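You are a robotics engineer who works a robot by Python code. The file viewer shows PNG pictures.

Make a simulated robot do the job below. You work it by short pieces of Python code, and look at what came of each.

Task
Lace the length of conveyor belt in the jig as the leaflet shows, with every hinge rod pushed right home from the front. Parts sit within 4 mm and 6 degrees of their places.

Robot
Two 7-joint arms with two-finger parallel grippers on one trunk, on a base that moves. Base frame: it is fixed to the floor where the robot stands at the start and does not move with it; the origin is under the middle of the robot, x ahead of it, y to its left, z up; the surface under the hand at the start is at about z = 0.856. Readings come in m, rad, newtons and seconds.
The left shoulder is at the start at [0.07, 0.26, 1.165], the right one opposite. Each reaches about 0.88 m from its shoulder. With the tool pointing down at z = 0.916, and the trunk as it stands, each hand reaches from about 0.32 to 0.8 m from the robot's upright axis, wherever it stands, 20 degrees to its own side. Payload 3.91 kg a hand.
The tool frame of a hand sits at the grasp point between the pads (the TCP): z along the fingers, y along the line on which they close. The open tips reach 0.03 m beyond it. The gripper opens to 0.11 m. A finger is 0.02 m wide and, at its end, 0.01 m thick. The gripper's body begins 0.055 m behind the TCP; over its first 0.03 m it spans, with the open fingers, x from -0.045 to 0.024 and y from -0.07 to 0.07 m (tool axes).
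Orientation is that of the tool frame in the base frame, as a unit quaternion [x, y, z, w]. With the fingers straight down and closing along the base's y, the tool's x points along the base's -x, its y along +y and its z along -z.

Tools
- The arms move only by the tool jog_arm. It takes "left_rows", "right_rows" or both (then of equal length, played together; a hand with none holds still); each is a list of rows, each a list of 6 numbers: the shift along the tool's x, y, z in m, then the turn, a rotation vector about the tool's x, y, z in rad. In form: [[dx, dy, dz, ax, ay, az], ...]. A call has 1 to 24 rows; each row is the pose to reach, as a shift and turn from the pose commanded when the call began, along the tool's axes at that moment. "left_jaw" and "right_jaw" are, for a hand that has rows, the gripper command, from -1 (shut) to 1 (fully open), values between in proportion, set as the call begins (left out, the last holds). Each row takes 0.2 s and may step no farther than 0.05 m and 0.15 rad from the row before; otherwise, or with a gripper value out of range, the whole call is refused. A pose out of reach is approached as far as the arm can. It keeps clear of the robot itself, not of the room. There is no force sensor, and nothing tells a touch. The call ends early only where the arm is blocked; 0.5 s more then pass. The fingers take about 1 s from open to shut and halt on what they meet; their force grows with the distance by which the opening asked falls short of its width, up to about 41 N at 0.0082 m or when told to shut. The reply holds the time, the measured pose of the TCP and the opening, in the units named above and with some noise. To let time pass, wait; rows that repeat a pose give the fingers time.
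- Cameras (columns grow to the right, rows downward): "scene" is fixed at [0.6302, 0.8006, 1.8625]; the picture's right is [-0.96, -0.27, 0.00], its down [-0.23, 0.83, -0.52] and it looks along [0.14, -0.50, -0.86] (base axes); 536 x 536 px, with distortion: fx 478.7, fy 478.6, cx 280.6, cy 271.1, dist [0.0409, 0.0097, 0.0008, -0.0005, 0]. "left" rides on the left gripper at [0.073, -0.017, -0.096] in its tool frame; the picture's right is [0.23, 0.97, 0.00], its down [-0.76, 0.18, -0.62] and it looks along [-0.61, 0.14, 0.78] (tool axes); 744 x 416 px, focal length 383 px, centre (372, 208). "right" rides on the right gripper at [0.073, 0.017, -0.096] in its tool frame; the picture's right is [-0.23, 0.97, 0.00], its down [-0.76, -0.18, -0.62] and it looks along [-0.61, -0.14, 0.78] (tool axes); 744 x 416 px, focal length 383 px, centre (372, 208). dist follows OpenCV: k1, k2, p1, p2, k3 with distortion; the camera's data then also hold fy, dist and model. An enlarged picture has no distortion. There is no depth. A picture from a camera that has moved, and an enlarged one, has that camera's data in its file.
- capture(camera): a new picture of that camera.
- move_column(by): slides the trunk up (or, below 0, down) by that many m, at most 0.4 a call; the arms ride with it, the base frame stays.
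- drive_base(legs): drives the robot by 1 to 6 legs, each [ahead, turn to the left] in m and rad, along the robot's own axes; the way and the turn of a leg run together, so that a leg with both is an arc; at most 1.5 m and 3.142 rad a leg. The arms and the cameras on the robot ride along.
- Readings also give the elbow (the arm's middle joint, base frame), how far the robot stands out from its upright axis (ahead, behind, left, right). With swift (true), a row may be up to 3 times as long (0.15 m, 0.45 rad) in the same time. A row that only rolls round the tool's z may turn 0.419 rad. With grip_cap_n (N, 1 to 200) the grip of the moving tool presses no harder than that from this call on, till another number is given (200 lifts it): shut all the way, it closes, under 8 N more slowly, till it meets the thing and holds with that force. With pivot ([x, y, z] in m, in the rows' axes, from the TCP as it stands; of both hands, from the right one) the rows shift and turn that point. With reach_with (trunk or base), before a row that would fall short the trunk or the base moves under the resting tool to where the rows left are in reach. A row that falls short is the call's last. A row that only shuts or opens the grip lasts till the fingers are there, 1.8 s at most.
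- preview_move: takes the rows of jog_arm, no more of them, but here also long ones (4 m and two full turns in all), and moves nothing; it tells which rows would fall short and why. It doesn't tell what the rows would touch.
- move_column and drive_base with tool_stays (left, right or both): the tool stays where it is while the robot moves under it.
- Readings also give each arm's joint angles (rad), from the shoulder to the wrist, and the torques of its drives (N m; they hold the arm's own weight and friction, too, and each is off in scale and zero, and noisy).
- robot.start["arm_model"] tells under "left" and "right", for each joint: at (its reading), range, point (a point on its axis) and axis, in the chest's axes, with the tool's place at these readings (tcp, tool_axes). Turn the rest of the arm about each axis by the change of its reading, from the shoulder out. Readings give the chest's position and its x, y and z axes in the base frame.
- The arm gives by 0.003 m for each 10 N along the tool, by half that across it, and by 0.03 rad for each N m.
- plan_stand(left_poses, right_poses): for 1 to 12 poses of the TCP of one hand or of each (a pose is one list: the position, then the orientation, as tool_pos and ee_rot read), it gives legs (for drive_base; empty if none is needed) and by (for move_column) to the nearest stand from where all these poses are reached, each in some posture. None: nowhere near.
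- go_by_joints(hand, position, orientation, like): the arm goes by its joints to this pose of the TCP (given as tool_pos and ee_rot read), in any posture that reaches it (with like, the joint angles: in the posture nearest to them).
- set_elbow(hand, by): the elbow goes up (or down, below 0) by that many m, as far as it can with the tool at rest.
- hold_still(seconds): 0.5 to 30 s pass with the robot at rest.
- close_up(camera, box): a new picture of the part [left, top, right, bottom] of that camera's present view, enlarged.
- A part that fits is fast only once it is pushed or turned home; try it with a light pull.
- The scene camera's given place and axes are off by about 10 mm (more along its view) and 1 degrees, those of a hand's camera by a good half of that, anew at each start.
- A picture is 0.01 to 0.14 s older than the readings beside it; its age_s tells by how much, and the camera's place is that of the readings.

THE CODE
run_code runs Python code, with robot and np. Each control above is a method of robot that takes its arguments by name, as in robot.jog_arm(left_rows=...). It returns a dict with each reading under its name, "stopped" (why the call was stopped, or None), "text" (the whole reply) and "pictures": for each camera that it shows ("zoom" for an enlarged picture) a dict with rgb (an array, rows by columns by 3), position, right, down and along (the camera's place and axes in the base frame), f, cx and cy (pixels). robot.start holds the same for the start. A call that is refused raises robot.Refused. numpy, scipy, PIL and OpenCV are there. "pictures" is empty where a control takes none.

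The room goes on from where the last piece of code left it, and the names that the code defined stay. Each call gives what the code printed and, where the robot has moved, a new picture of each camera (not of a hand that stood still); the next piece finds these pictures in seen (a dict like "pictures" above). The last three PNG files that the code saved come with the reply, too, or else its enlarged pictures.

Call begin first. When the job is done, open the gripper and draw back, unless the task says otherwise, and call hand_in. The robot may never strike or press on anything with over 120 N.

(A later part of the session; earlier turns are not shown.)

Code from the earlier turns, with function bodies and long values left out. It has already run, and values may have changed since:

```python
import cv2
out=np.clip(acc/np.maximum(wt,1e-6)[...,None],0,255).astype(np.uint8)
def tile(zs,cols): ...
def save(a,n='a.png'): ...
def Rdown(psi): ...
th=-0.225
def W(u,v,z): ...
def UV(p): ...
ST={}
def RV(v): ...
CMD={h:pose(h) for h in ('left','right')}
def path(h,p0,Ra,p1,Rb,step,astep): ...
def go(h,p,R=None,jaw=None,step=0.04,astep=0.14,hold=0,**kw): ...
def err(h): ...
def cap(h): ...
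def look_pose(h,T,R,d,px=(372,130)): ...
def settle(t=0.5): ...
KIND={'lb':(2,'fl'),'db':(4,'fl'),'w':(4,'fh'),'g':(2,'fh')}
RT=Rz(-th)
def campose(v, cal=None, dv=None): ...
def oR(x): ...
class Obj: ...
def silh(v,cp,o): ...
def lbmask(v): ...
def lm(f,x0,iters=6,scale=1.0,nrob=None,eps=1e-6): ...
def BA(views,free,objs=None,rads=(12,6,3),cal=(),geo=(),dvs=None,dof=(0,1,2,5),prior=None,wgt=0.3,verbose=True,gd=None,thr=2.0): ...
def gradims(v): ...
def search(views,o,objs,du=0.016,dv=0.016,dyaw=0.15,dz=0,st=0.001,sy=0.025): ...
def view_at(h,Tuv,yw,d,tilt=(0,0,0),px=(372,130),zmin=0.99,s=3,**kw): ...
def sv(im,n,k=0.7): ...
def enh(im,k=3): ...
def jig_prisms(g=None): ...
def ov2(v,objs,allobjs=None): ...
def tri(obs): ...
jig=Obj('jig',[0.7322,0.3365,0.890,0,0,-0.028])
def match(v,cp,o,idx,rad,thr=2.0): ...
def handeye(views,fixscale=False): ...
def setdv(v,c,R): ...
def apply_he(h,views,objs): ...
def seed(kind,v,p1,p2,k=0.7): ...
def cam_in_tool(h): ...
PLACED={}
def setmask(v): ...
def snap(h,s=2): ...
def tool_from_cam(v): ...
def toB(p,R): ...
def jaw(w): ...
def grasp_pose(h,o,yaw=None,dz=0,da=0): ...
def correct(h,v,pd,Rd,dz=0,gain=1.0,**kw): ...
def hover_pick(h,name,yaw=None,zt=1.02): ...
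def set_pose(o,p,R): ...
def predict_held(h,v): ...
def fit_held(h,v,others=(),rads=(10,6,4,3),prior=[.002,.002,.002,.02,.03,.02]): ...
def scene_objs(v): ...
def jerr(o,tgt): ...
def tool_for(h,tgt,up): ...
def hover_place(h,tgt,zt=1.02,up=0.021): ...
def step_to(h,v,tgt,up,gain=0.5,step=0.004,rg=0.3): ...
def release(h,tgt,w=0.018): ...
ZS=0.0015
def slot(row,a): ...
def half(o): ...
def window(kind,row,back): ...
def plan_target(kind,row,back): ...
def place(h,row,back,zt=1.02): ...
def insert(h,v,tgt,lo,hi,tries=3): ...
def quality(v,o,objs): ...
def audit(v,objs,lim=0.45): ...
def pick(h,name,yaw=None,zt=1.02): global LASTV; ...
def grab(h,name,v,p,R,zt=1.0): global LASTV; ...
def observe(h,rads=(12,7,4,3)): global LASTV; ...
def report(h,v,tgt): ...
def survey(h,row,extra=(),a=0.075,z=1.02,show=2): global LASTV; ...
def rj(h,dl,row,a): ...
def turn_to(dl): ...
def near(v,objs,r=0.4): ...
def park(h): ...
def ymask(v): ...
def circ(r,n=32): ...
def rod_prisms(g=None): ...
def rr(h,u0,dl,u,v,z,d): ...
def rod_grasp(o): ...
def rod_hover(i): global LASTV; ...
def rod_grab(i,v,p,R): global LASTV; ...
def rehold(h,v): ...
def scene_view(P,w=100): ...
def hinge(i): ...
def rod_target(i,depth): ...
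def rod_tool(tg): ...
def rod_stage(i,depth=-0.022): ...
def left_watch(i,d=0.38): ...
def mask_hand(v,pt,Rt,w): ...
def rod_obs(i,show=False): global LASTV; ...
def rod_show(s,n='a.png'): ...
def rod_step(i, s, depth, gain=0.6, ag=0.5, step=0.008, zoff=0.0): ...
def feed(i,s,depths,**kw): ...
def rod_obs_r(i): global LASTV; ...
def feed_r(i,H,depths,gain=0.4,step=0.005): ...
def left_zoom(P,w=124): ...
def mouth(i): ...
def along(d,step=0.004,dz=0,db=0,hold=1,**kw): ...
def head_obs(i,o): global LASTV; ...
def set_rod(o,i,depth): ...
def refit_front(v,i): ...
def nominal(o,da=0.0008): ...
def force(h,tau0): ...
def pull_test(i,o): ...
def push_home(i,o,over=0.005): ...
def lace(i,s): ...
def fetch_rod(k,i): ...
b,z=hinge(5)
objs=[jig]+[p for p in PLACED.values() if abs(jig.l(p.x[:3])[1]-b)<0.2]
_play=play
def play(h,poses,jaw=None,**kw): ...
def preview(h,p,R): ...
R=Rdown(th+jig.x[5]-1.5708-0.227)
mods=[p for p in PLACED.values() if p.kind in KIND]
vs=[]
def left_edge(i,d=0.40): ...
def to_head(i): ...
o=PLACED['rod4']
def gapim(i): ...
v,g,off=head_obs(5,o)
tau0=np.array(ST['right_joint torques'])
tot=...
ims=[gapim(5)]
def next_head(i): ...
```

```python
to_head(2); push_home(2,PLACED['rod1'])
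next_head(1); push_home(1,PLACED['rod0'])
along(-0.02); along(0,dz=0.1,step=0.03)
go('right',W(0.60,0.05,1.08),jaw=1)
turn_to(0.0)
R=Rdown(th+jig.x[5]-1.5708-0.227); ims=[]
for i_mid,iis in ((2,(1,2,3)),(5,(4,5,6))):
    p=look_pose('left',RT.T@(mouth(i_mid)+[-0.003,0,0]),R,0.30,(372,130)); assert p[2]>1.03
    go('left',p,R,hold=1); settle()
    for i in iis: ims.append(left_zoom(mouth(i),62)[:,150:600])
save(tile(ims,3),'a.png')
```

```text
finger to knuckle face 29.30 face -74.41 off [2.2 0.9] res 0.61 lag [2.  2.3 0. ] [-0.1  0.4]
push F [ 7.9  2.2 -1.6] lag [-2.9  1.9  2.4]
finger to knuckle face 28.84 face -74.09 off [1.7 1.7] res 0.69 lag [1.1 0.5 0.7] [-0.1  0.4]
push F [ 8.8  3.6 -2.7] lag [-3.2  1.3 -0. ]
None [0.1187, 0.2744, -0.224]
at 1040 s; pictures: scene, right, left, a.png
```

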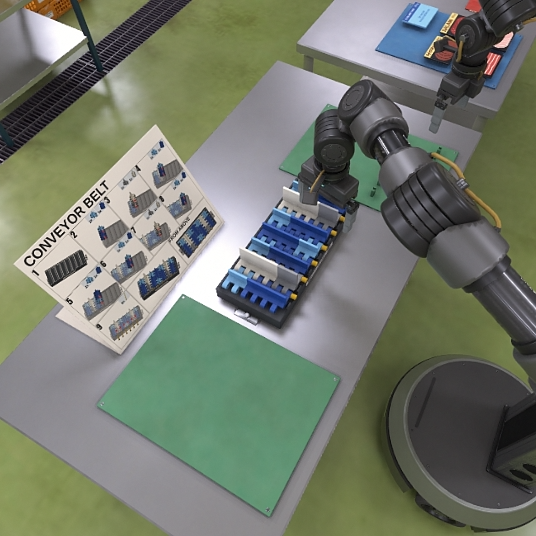

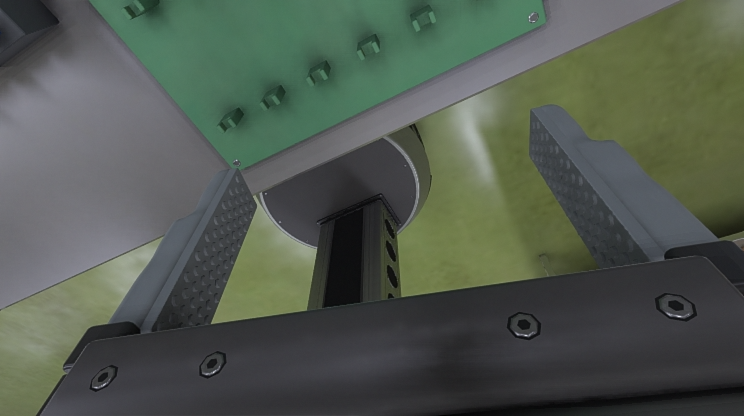

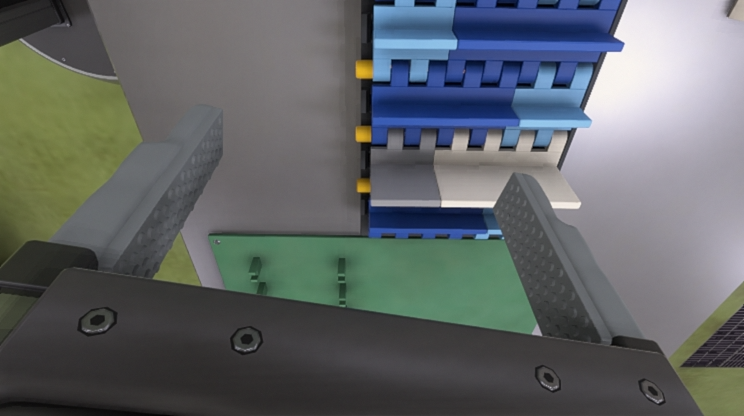

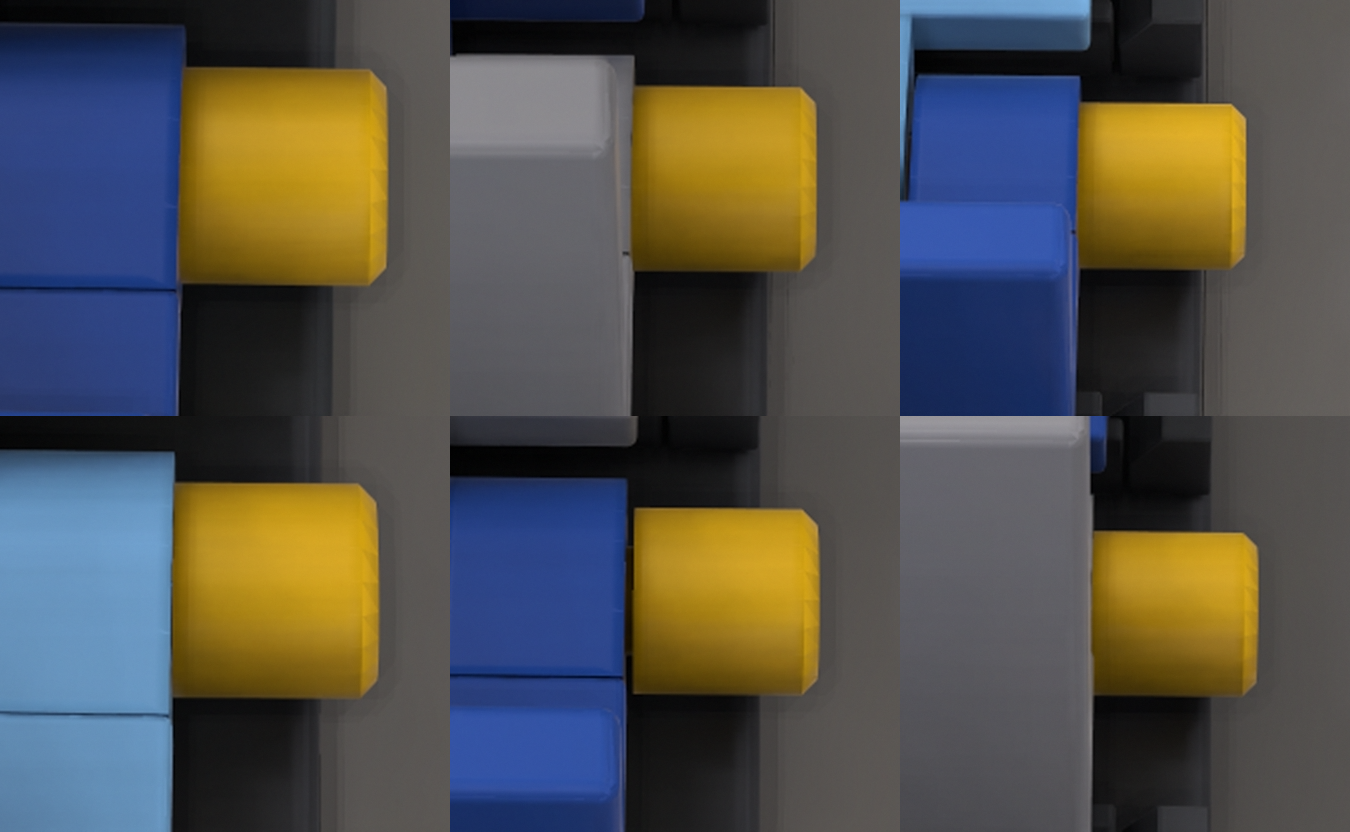

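```python
go('left',W(0.66,0.70,1.09),Rdown(th-1.6)@RV((0,-0.5,0)))
turn_to(0.2)
def left_zoom_safe(*a,**k): return None
_lz=left_zoom; left_zoom=left_zoom_safe
try:
    to_head(5); push_home(5,PLACED['rod4'],0.004)
    for i in (4,3,2,1): next_head(i); push_home(i,PLACED['rod%d'%(i-1)],0.004)
finally: left_zoom=_lz
along(-0.02); along(0,dz=0.1,step=0.03)
go('right',W(0.60,0.05,1.08),jaw=1)
turn_to(0.0)
R=Rdown(th+jig.x[5]-1.5708-0.227); ims=[]; vs=[]
for i_mid,iis in ((2,(1,2,3)),(5,(4,5,6))):
    p=look_pose('left',RT.T@(mouth(i_mid)+[-0.003,0,0]),R,0.30,(372,130)); assert p[2]>1.03
    go('left',p,R,hold=1); vs.append(snap('left',3))
    for i in iis: ims.append(left_zoom(mouth(i),62)[:,150:600])
sv(tile(ims,3),'a.png',0.8)
```

```text
None [0.1125, 0.2766, -0.018]
finger to knuckle face 30.85 face -74.26 off [1.4 2.2] res 0.86 lag [0.6 1.6 0.4] [-0.1  0.4]
push F [ 8.7  1.9 -0.9] lag [-3.2  0.5  1.3]
finger to knuckle face 30.65 face -74.54 off [2.3 3.9] res 0.82 lag [0.2 2.5 2.9] [-0.1  0.3]
push F [10.5 -1.1 -2.6] lag [-4.6  3.1  3.8]
finger to knuckle face 30.89 face -74.43 off [1.7 3.6] res 0.74 lag [-0.1  1.6  2.6] [-0.1  0.4]
push F [10.4  2.1 -0.2] lag [-3.8  1.   2.2]
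finger to knuckle face 30.25 face -74.28 off [2.7 3.8] res 0.52 lag [1.7 2.5 3.8] [-0.2  0.4]
push F [ 7.9  1.8 -2.9] lag [-3.2  0.6  1.8]
finger to knuckle face 30.91 face -74.53 off [1.7 3.1] res 0.73 lag [-0.4  1.1  2.5] [-0.1  0.4]
push F [10.2 -0.3 -1. ] lag [-4.2  1.7  2.1]
None [0.118, 0.2755, -0.231]
at 1093 s; pictures: scene, right, left, a.png
```

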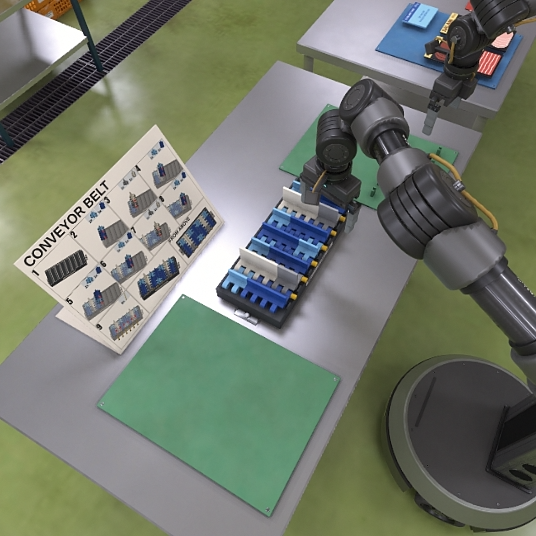

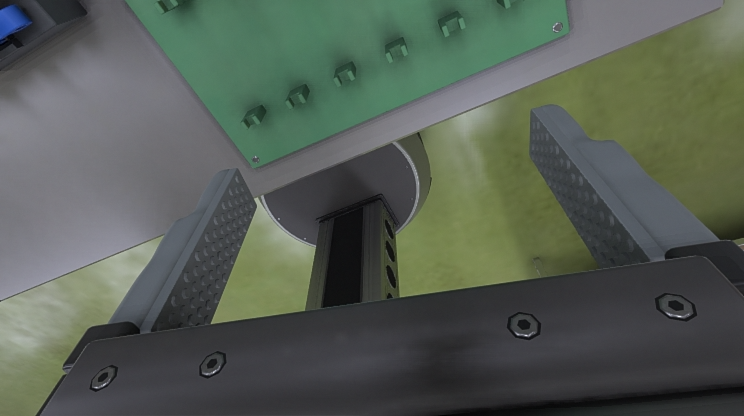

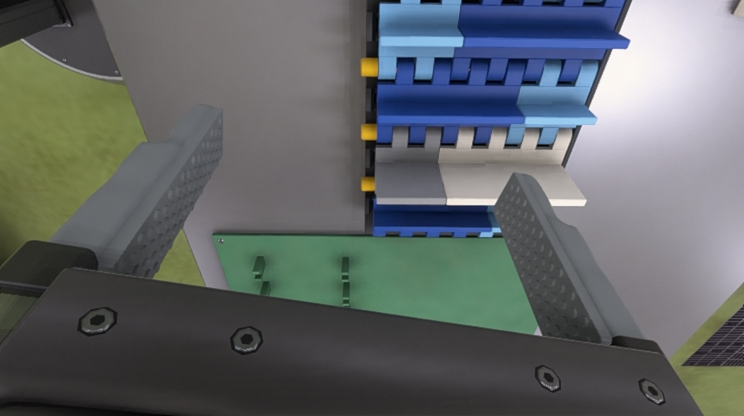

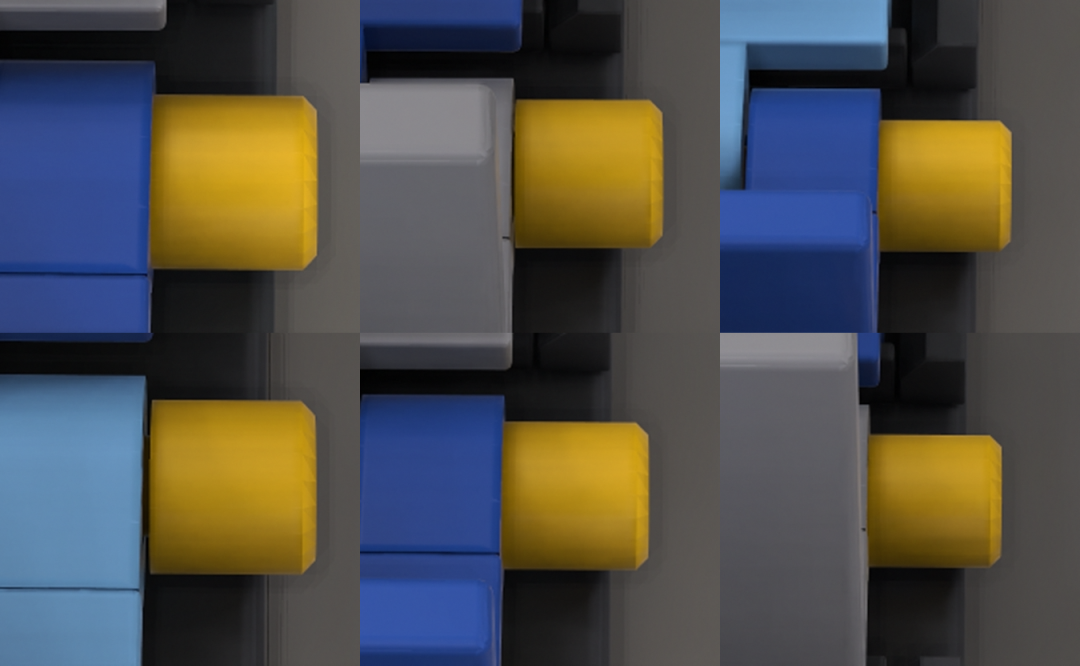

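```python
go('left',W(0.55,0.82,1.12))
settle(3)
mods=[p for p in PLACED.values() if p.kind in KIND]
for p in mods: nominal(p,0.001)
vs2=[scene_view(jig.w(np.array([0,b,0.02])),100) for b in (0.12,0,-0.12)]
objs=[jig]+list(PLACED.values())
BA(vs,[],objs,rads=(12,6,3),dvs=(0.001,0.0015))
BA(vs+vs2,mods,objs,rads=(6,4,3),dof=range(6),prior=[.003,.003,.003,.05,.05,.05],dvs=(0.001,0.0015))
for p in sorted(mods,key=lambda p:(-round(jig.l(p.x[:3])[1]/0.0508),-jig.l(p.x[:3])[0])):
    l=jig.l(p.x[:3]); r_=round(l[1]/0.0508); an=(0.0762-half(p))*np.sign(l[0]); e=jerr(p,np.array([an,r_*0.0508,ZS]))
    print('row',4-r_,'back ' if an>0 else 'front',p.kind,'mm',(e[:3]*1000).round(1),'deg',np.degrees(e[3:]).round(1))
print(ST['left_grip_width'],ST['right_grip_width'],UV(np.array(ST['left_tool_pos'])),UV(np.array(ST['right_tool_pos'])))
z=scene_view(jig.w(np.array([0,0,0.02])),180)
save(np.hstack([cv2.resize(z['rgb'],(800,800),interpolation=cv2.INTER_CUBIC),np.pad(cv2.resize(out[865:1225,465:1105],(800,450)),((175,175),(0,0),(0,0)))]),'b.png')
```

```text
n 3988 median px 0.79 inl 0.61
n 11353 median px 0.35 inl 0.79
row 1 back  lb mm [ 0.7  0.1 -0.6] deg [-0.1  0.1  0.4]
row 1 front db mm [ 1.3 -0.1 -0.5] deg [-0.2 -0.2  0.5]
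row 2 back  w mm [ 0.7  0.1 -0.5] deg [-0.1  0.   0.1]
row 2 front g mm [1.  0.3 0.4] deg [-0.2 -0.2  0.9]
row 3 back  lb mm [ 0.8 -0.  -0.8] deg [0.  0.3 0.3]
row 3 front db mm [ 1.1  0.1 -0.2] deg [-0.1 -0.   0.3]
row 4 back  db mm [ 0.8 -0.  -0.6] deg [-0.4 -0.5  0.3]
row 4 front lb mm [ 1.2 -0.2 -0.6] deg [-0.4  0.   0.4]
row 5 back  lb mm [ 0.6  0.2 -0.3] deg [-0.4  0.2 -0. ]
row 5 front db mm [ 1.2  0.1 -0.2] deg [-0.5 -0.3  0.6]
row 6 back  w mm [ 0.8 -0.  -0.5] deg [-0.  -0.1 -0. ]
row 6 front g mm [1.1 0.9 0.9] deg [-0.3 -0.2  0.6]
row 7 back  lb mm [ 0.3  0.3 -0.2] deg [-0.2 -0.1  0. ]
row 7 front db mm [0.6 0.9 0.3] deg [-0.1 -0.4  0.2]
0.1101 0.1101 [0.5473 0.8185 1.1205] [ 0.5364 -0.0581  1.0823]
at 1099 s; pictures: scene, left, b.png
```

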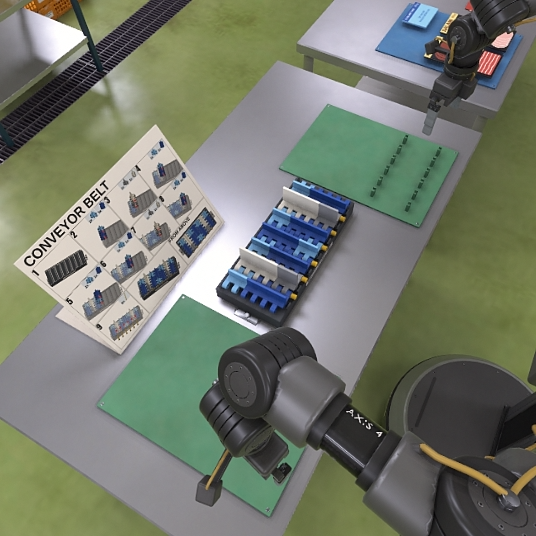

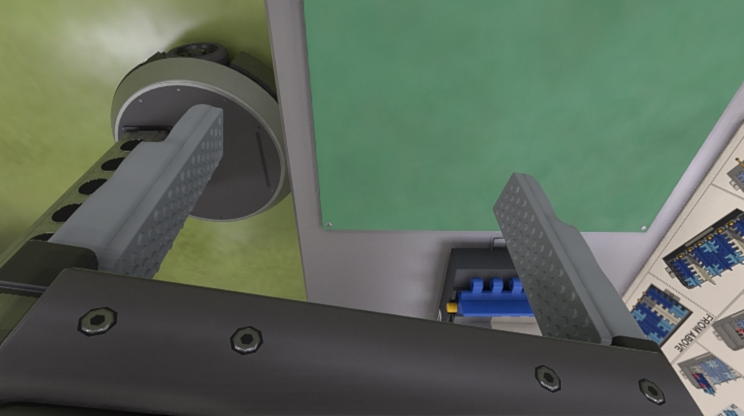

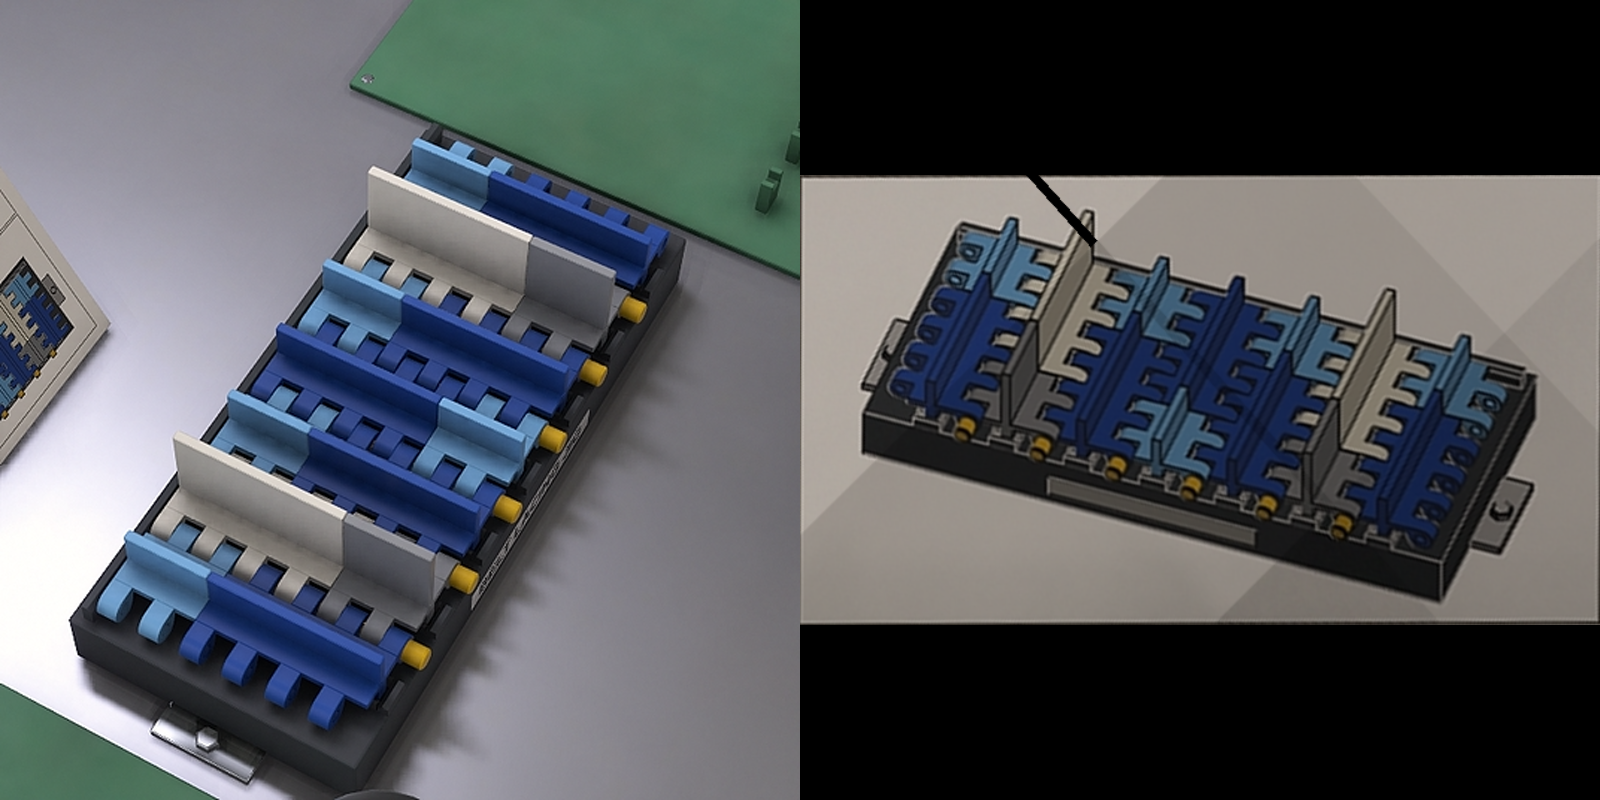

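Request:
hand_in()

```text
Handed in.
```

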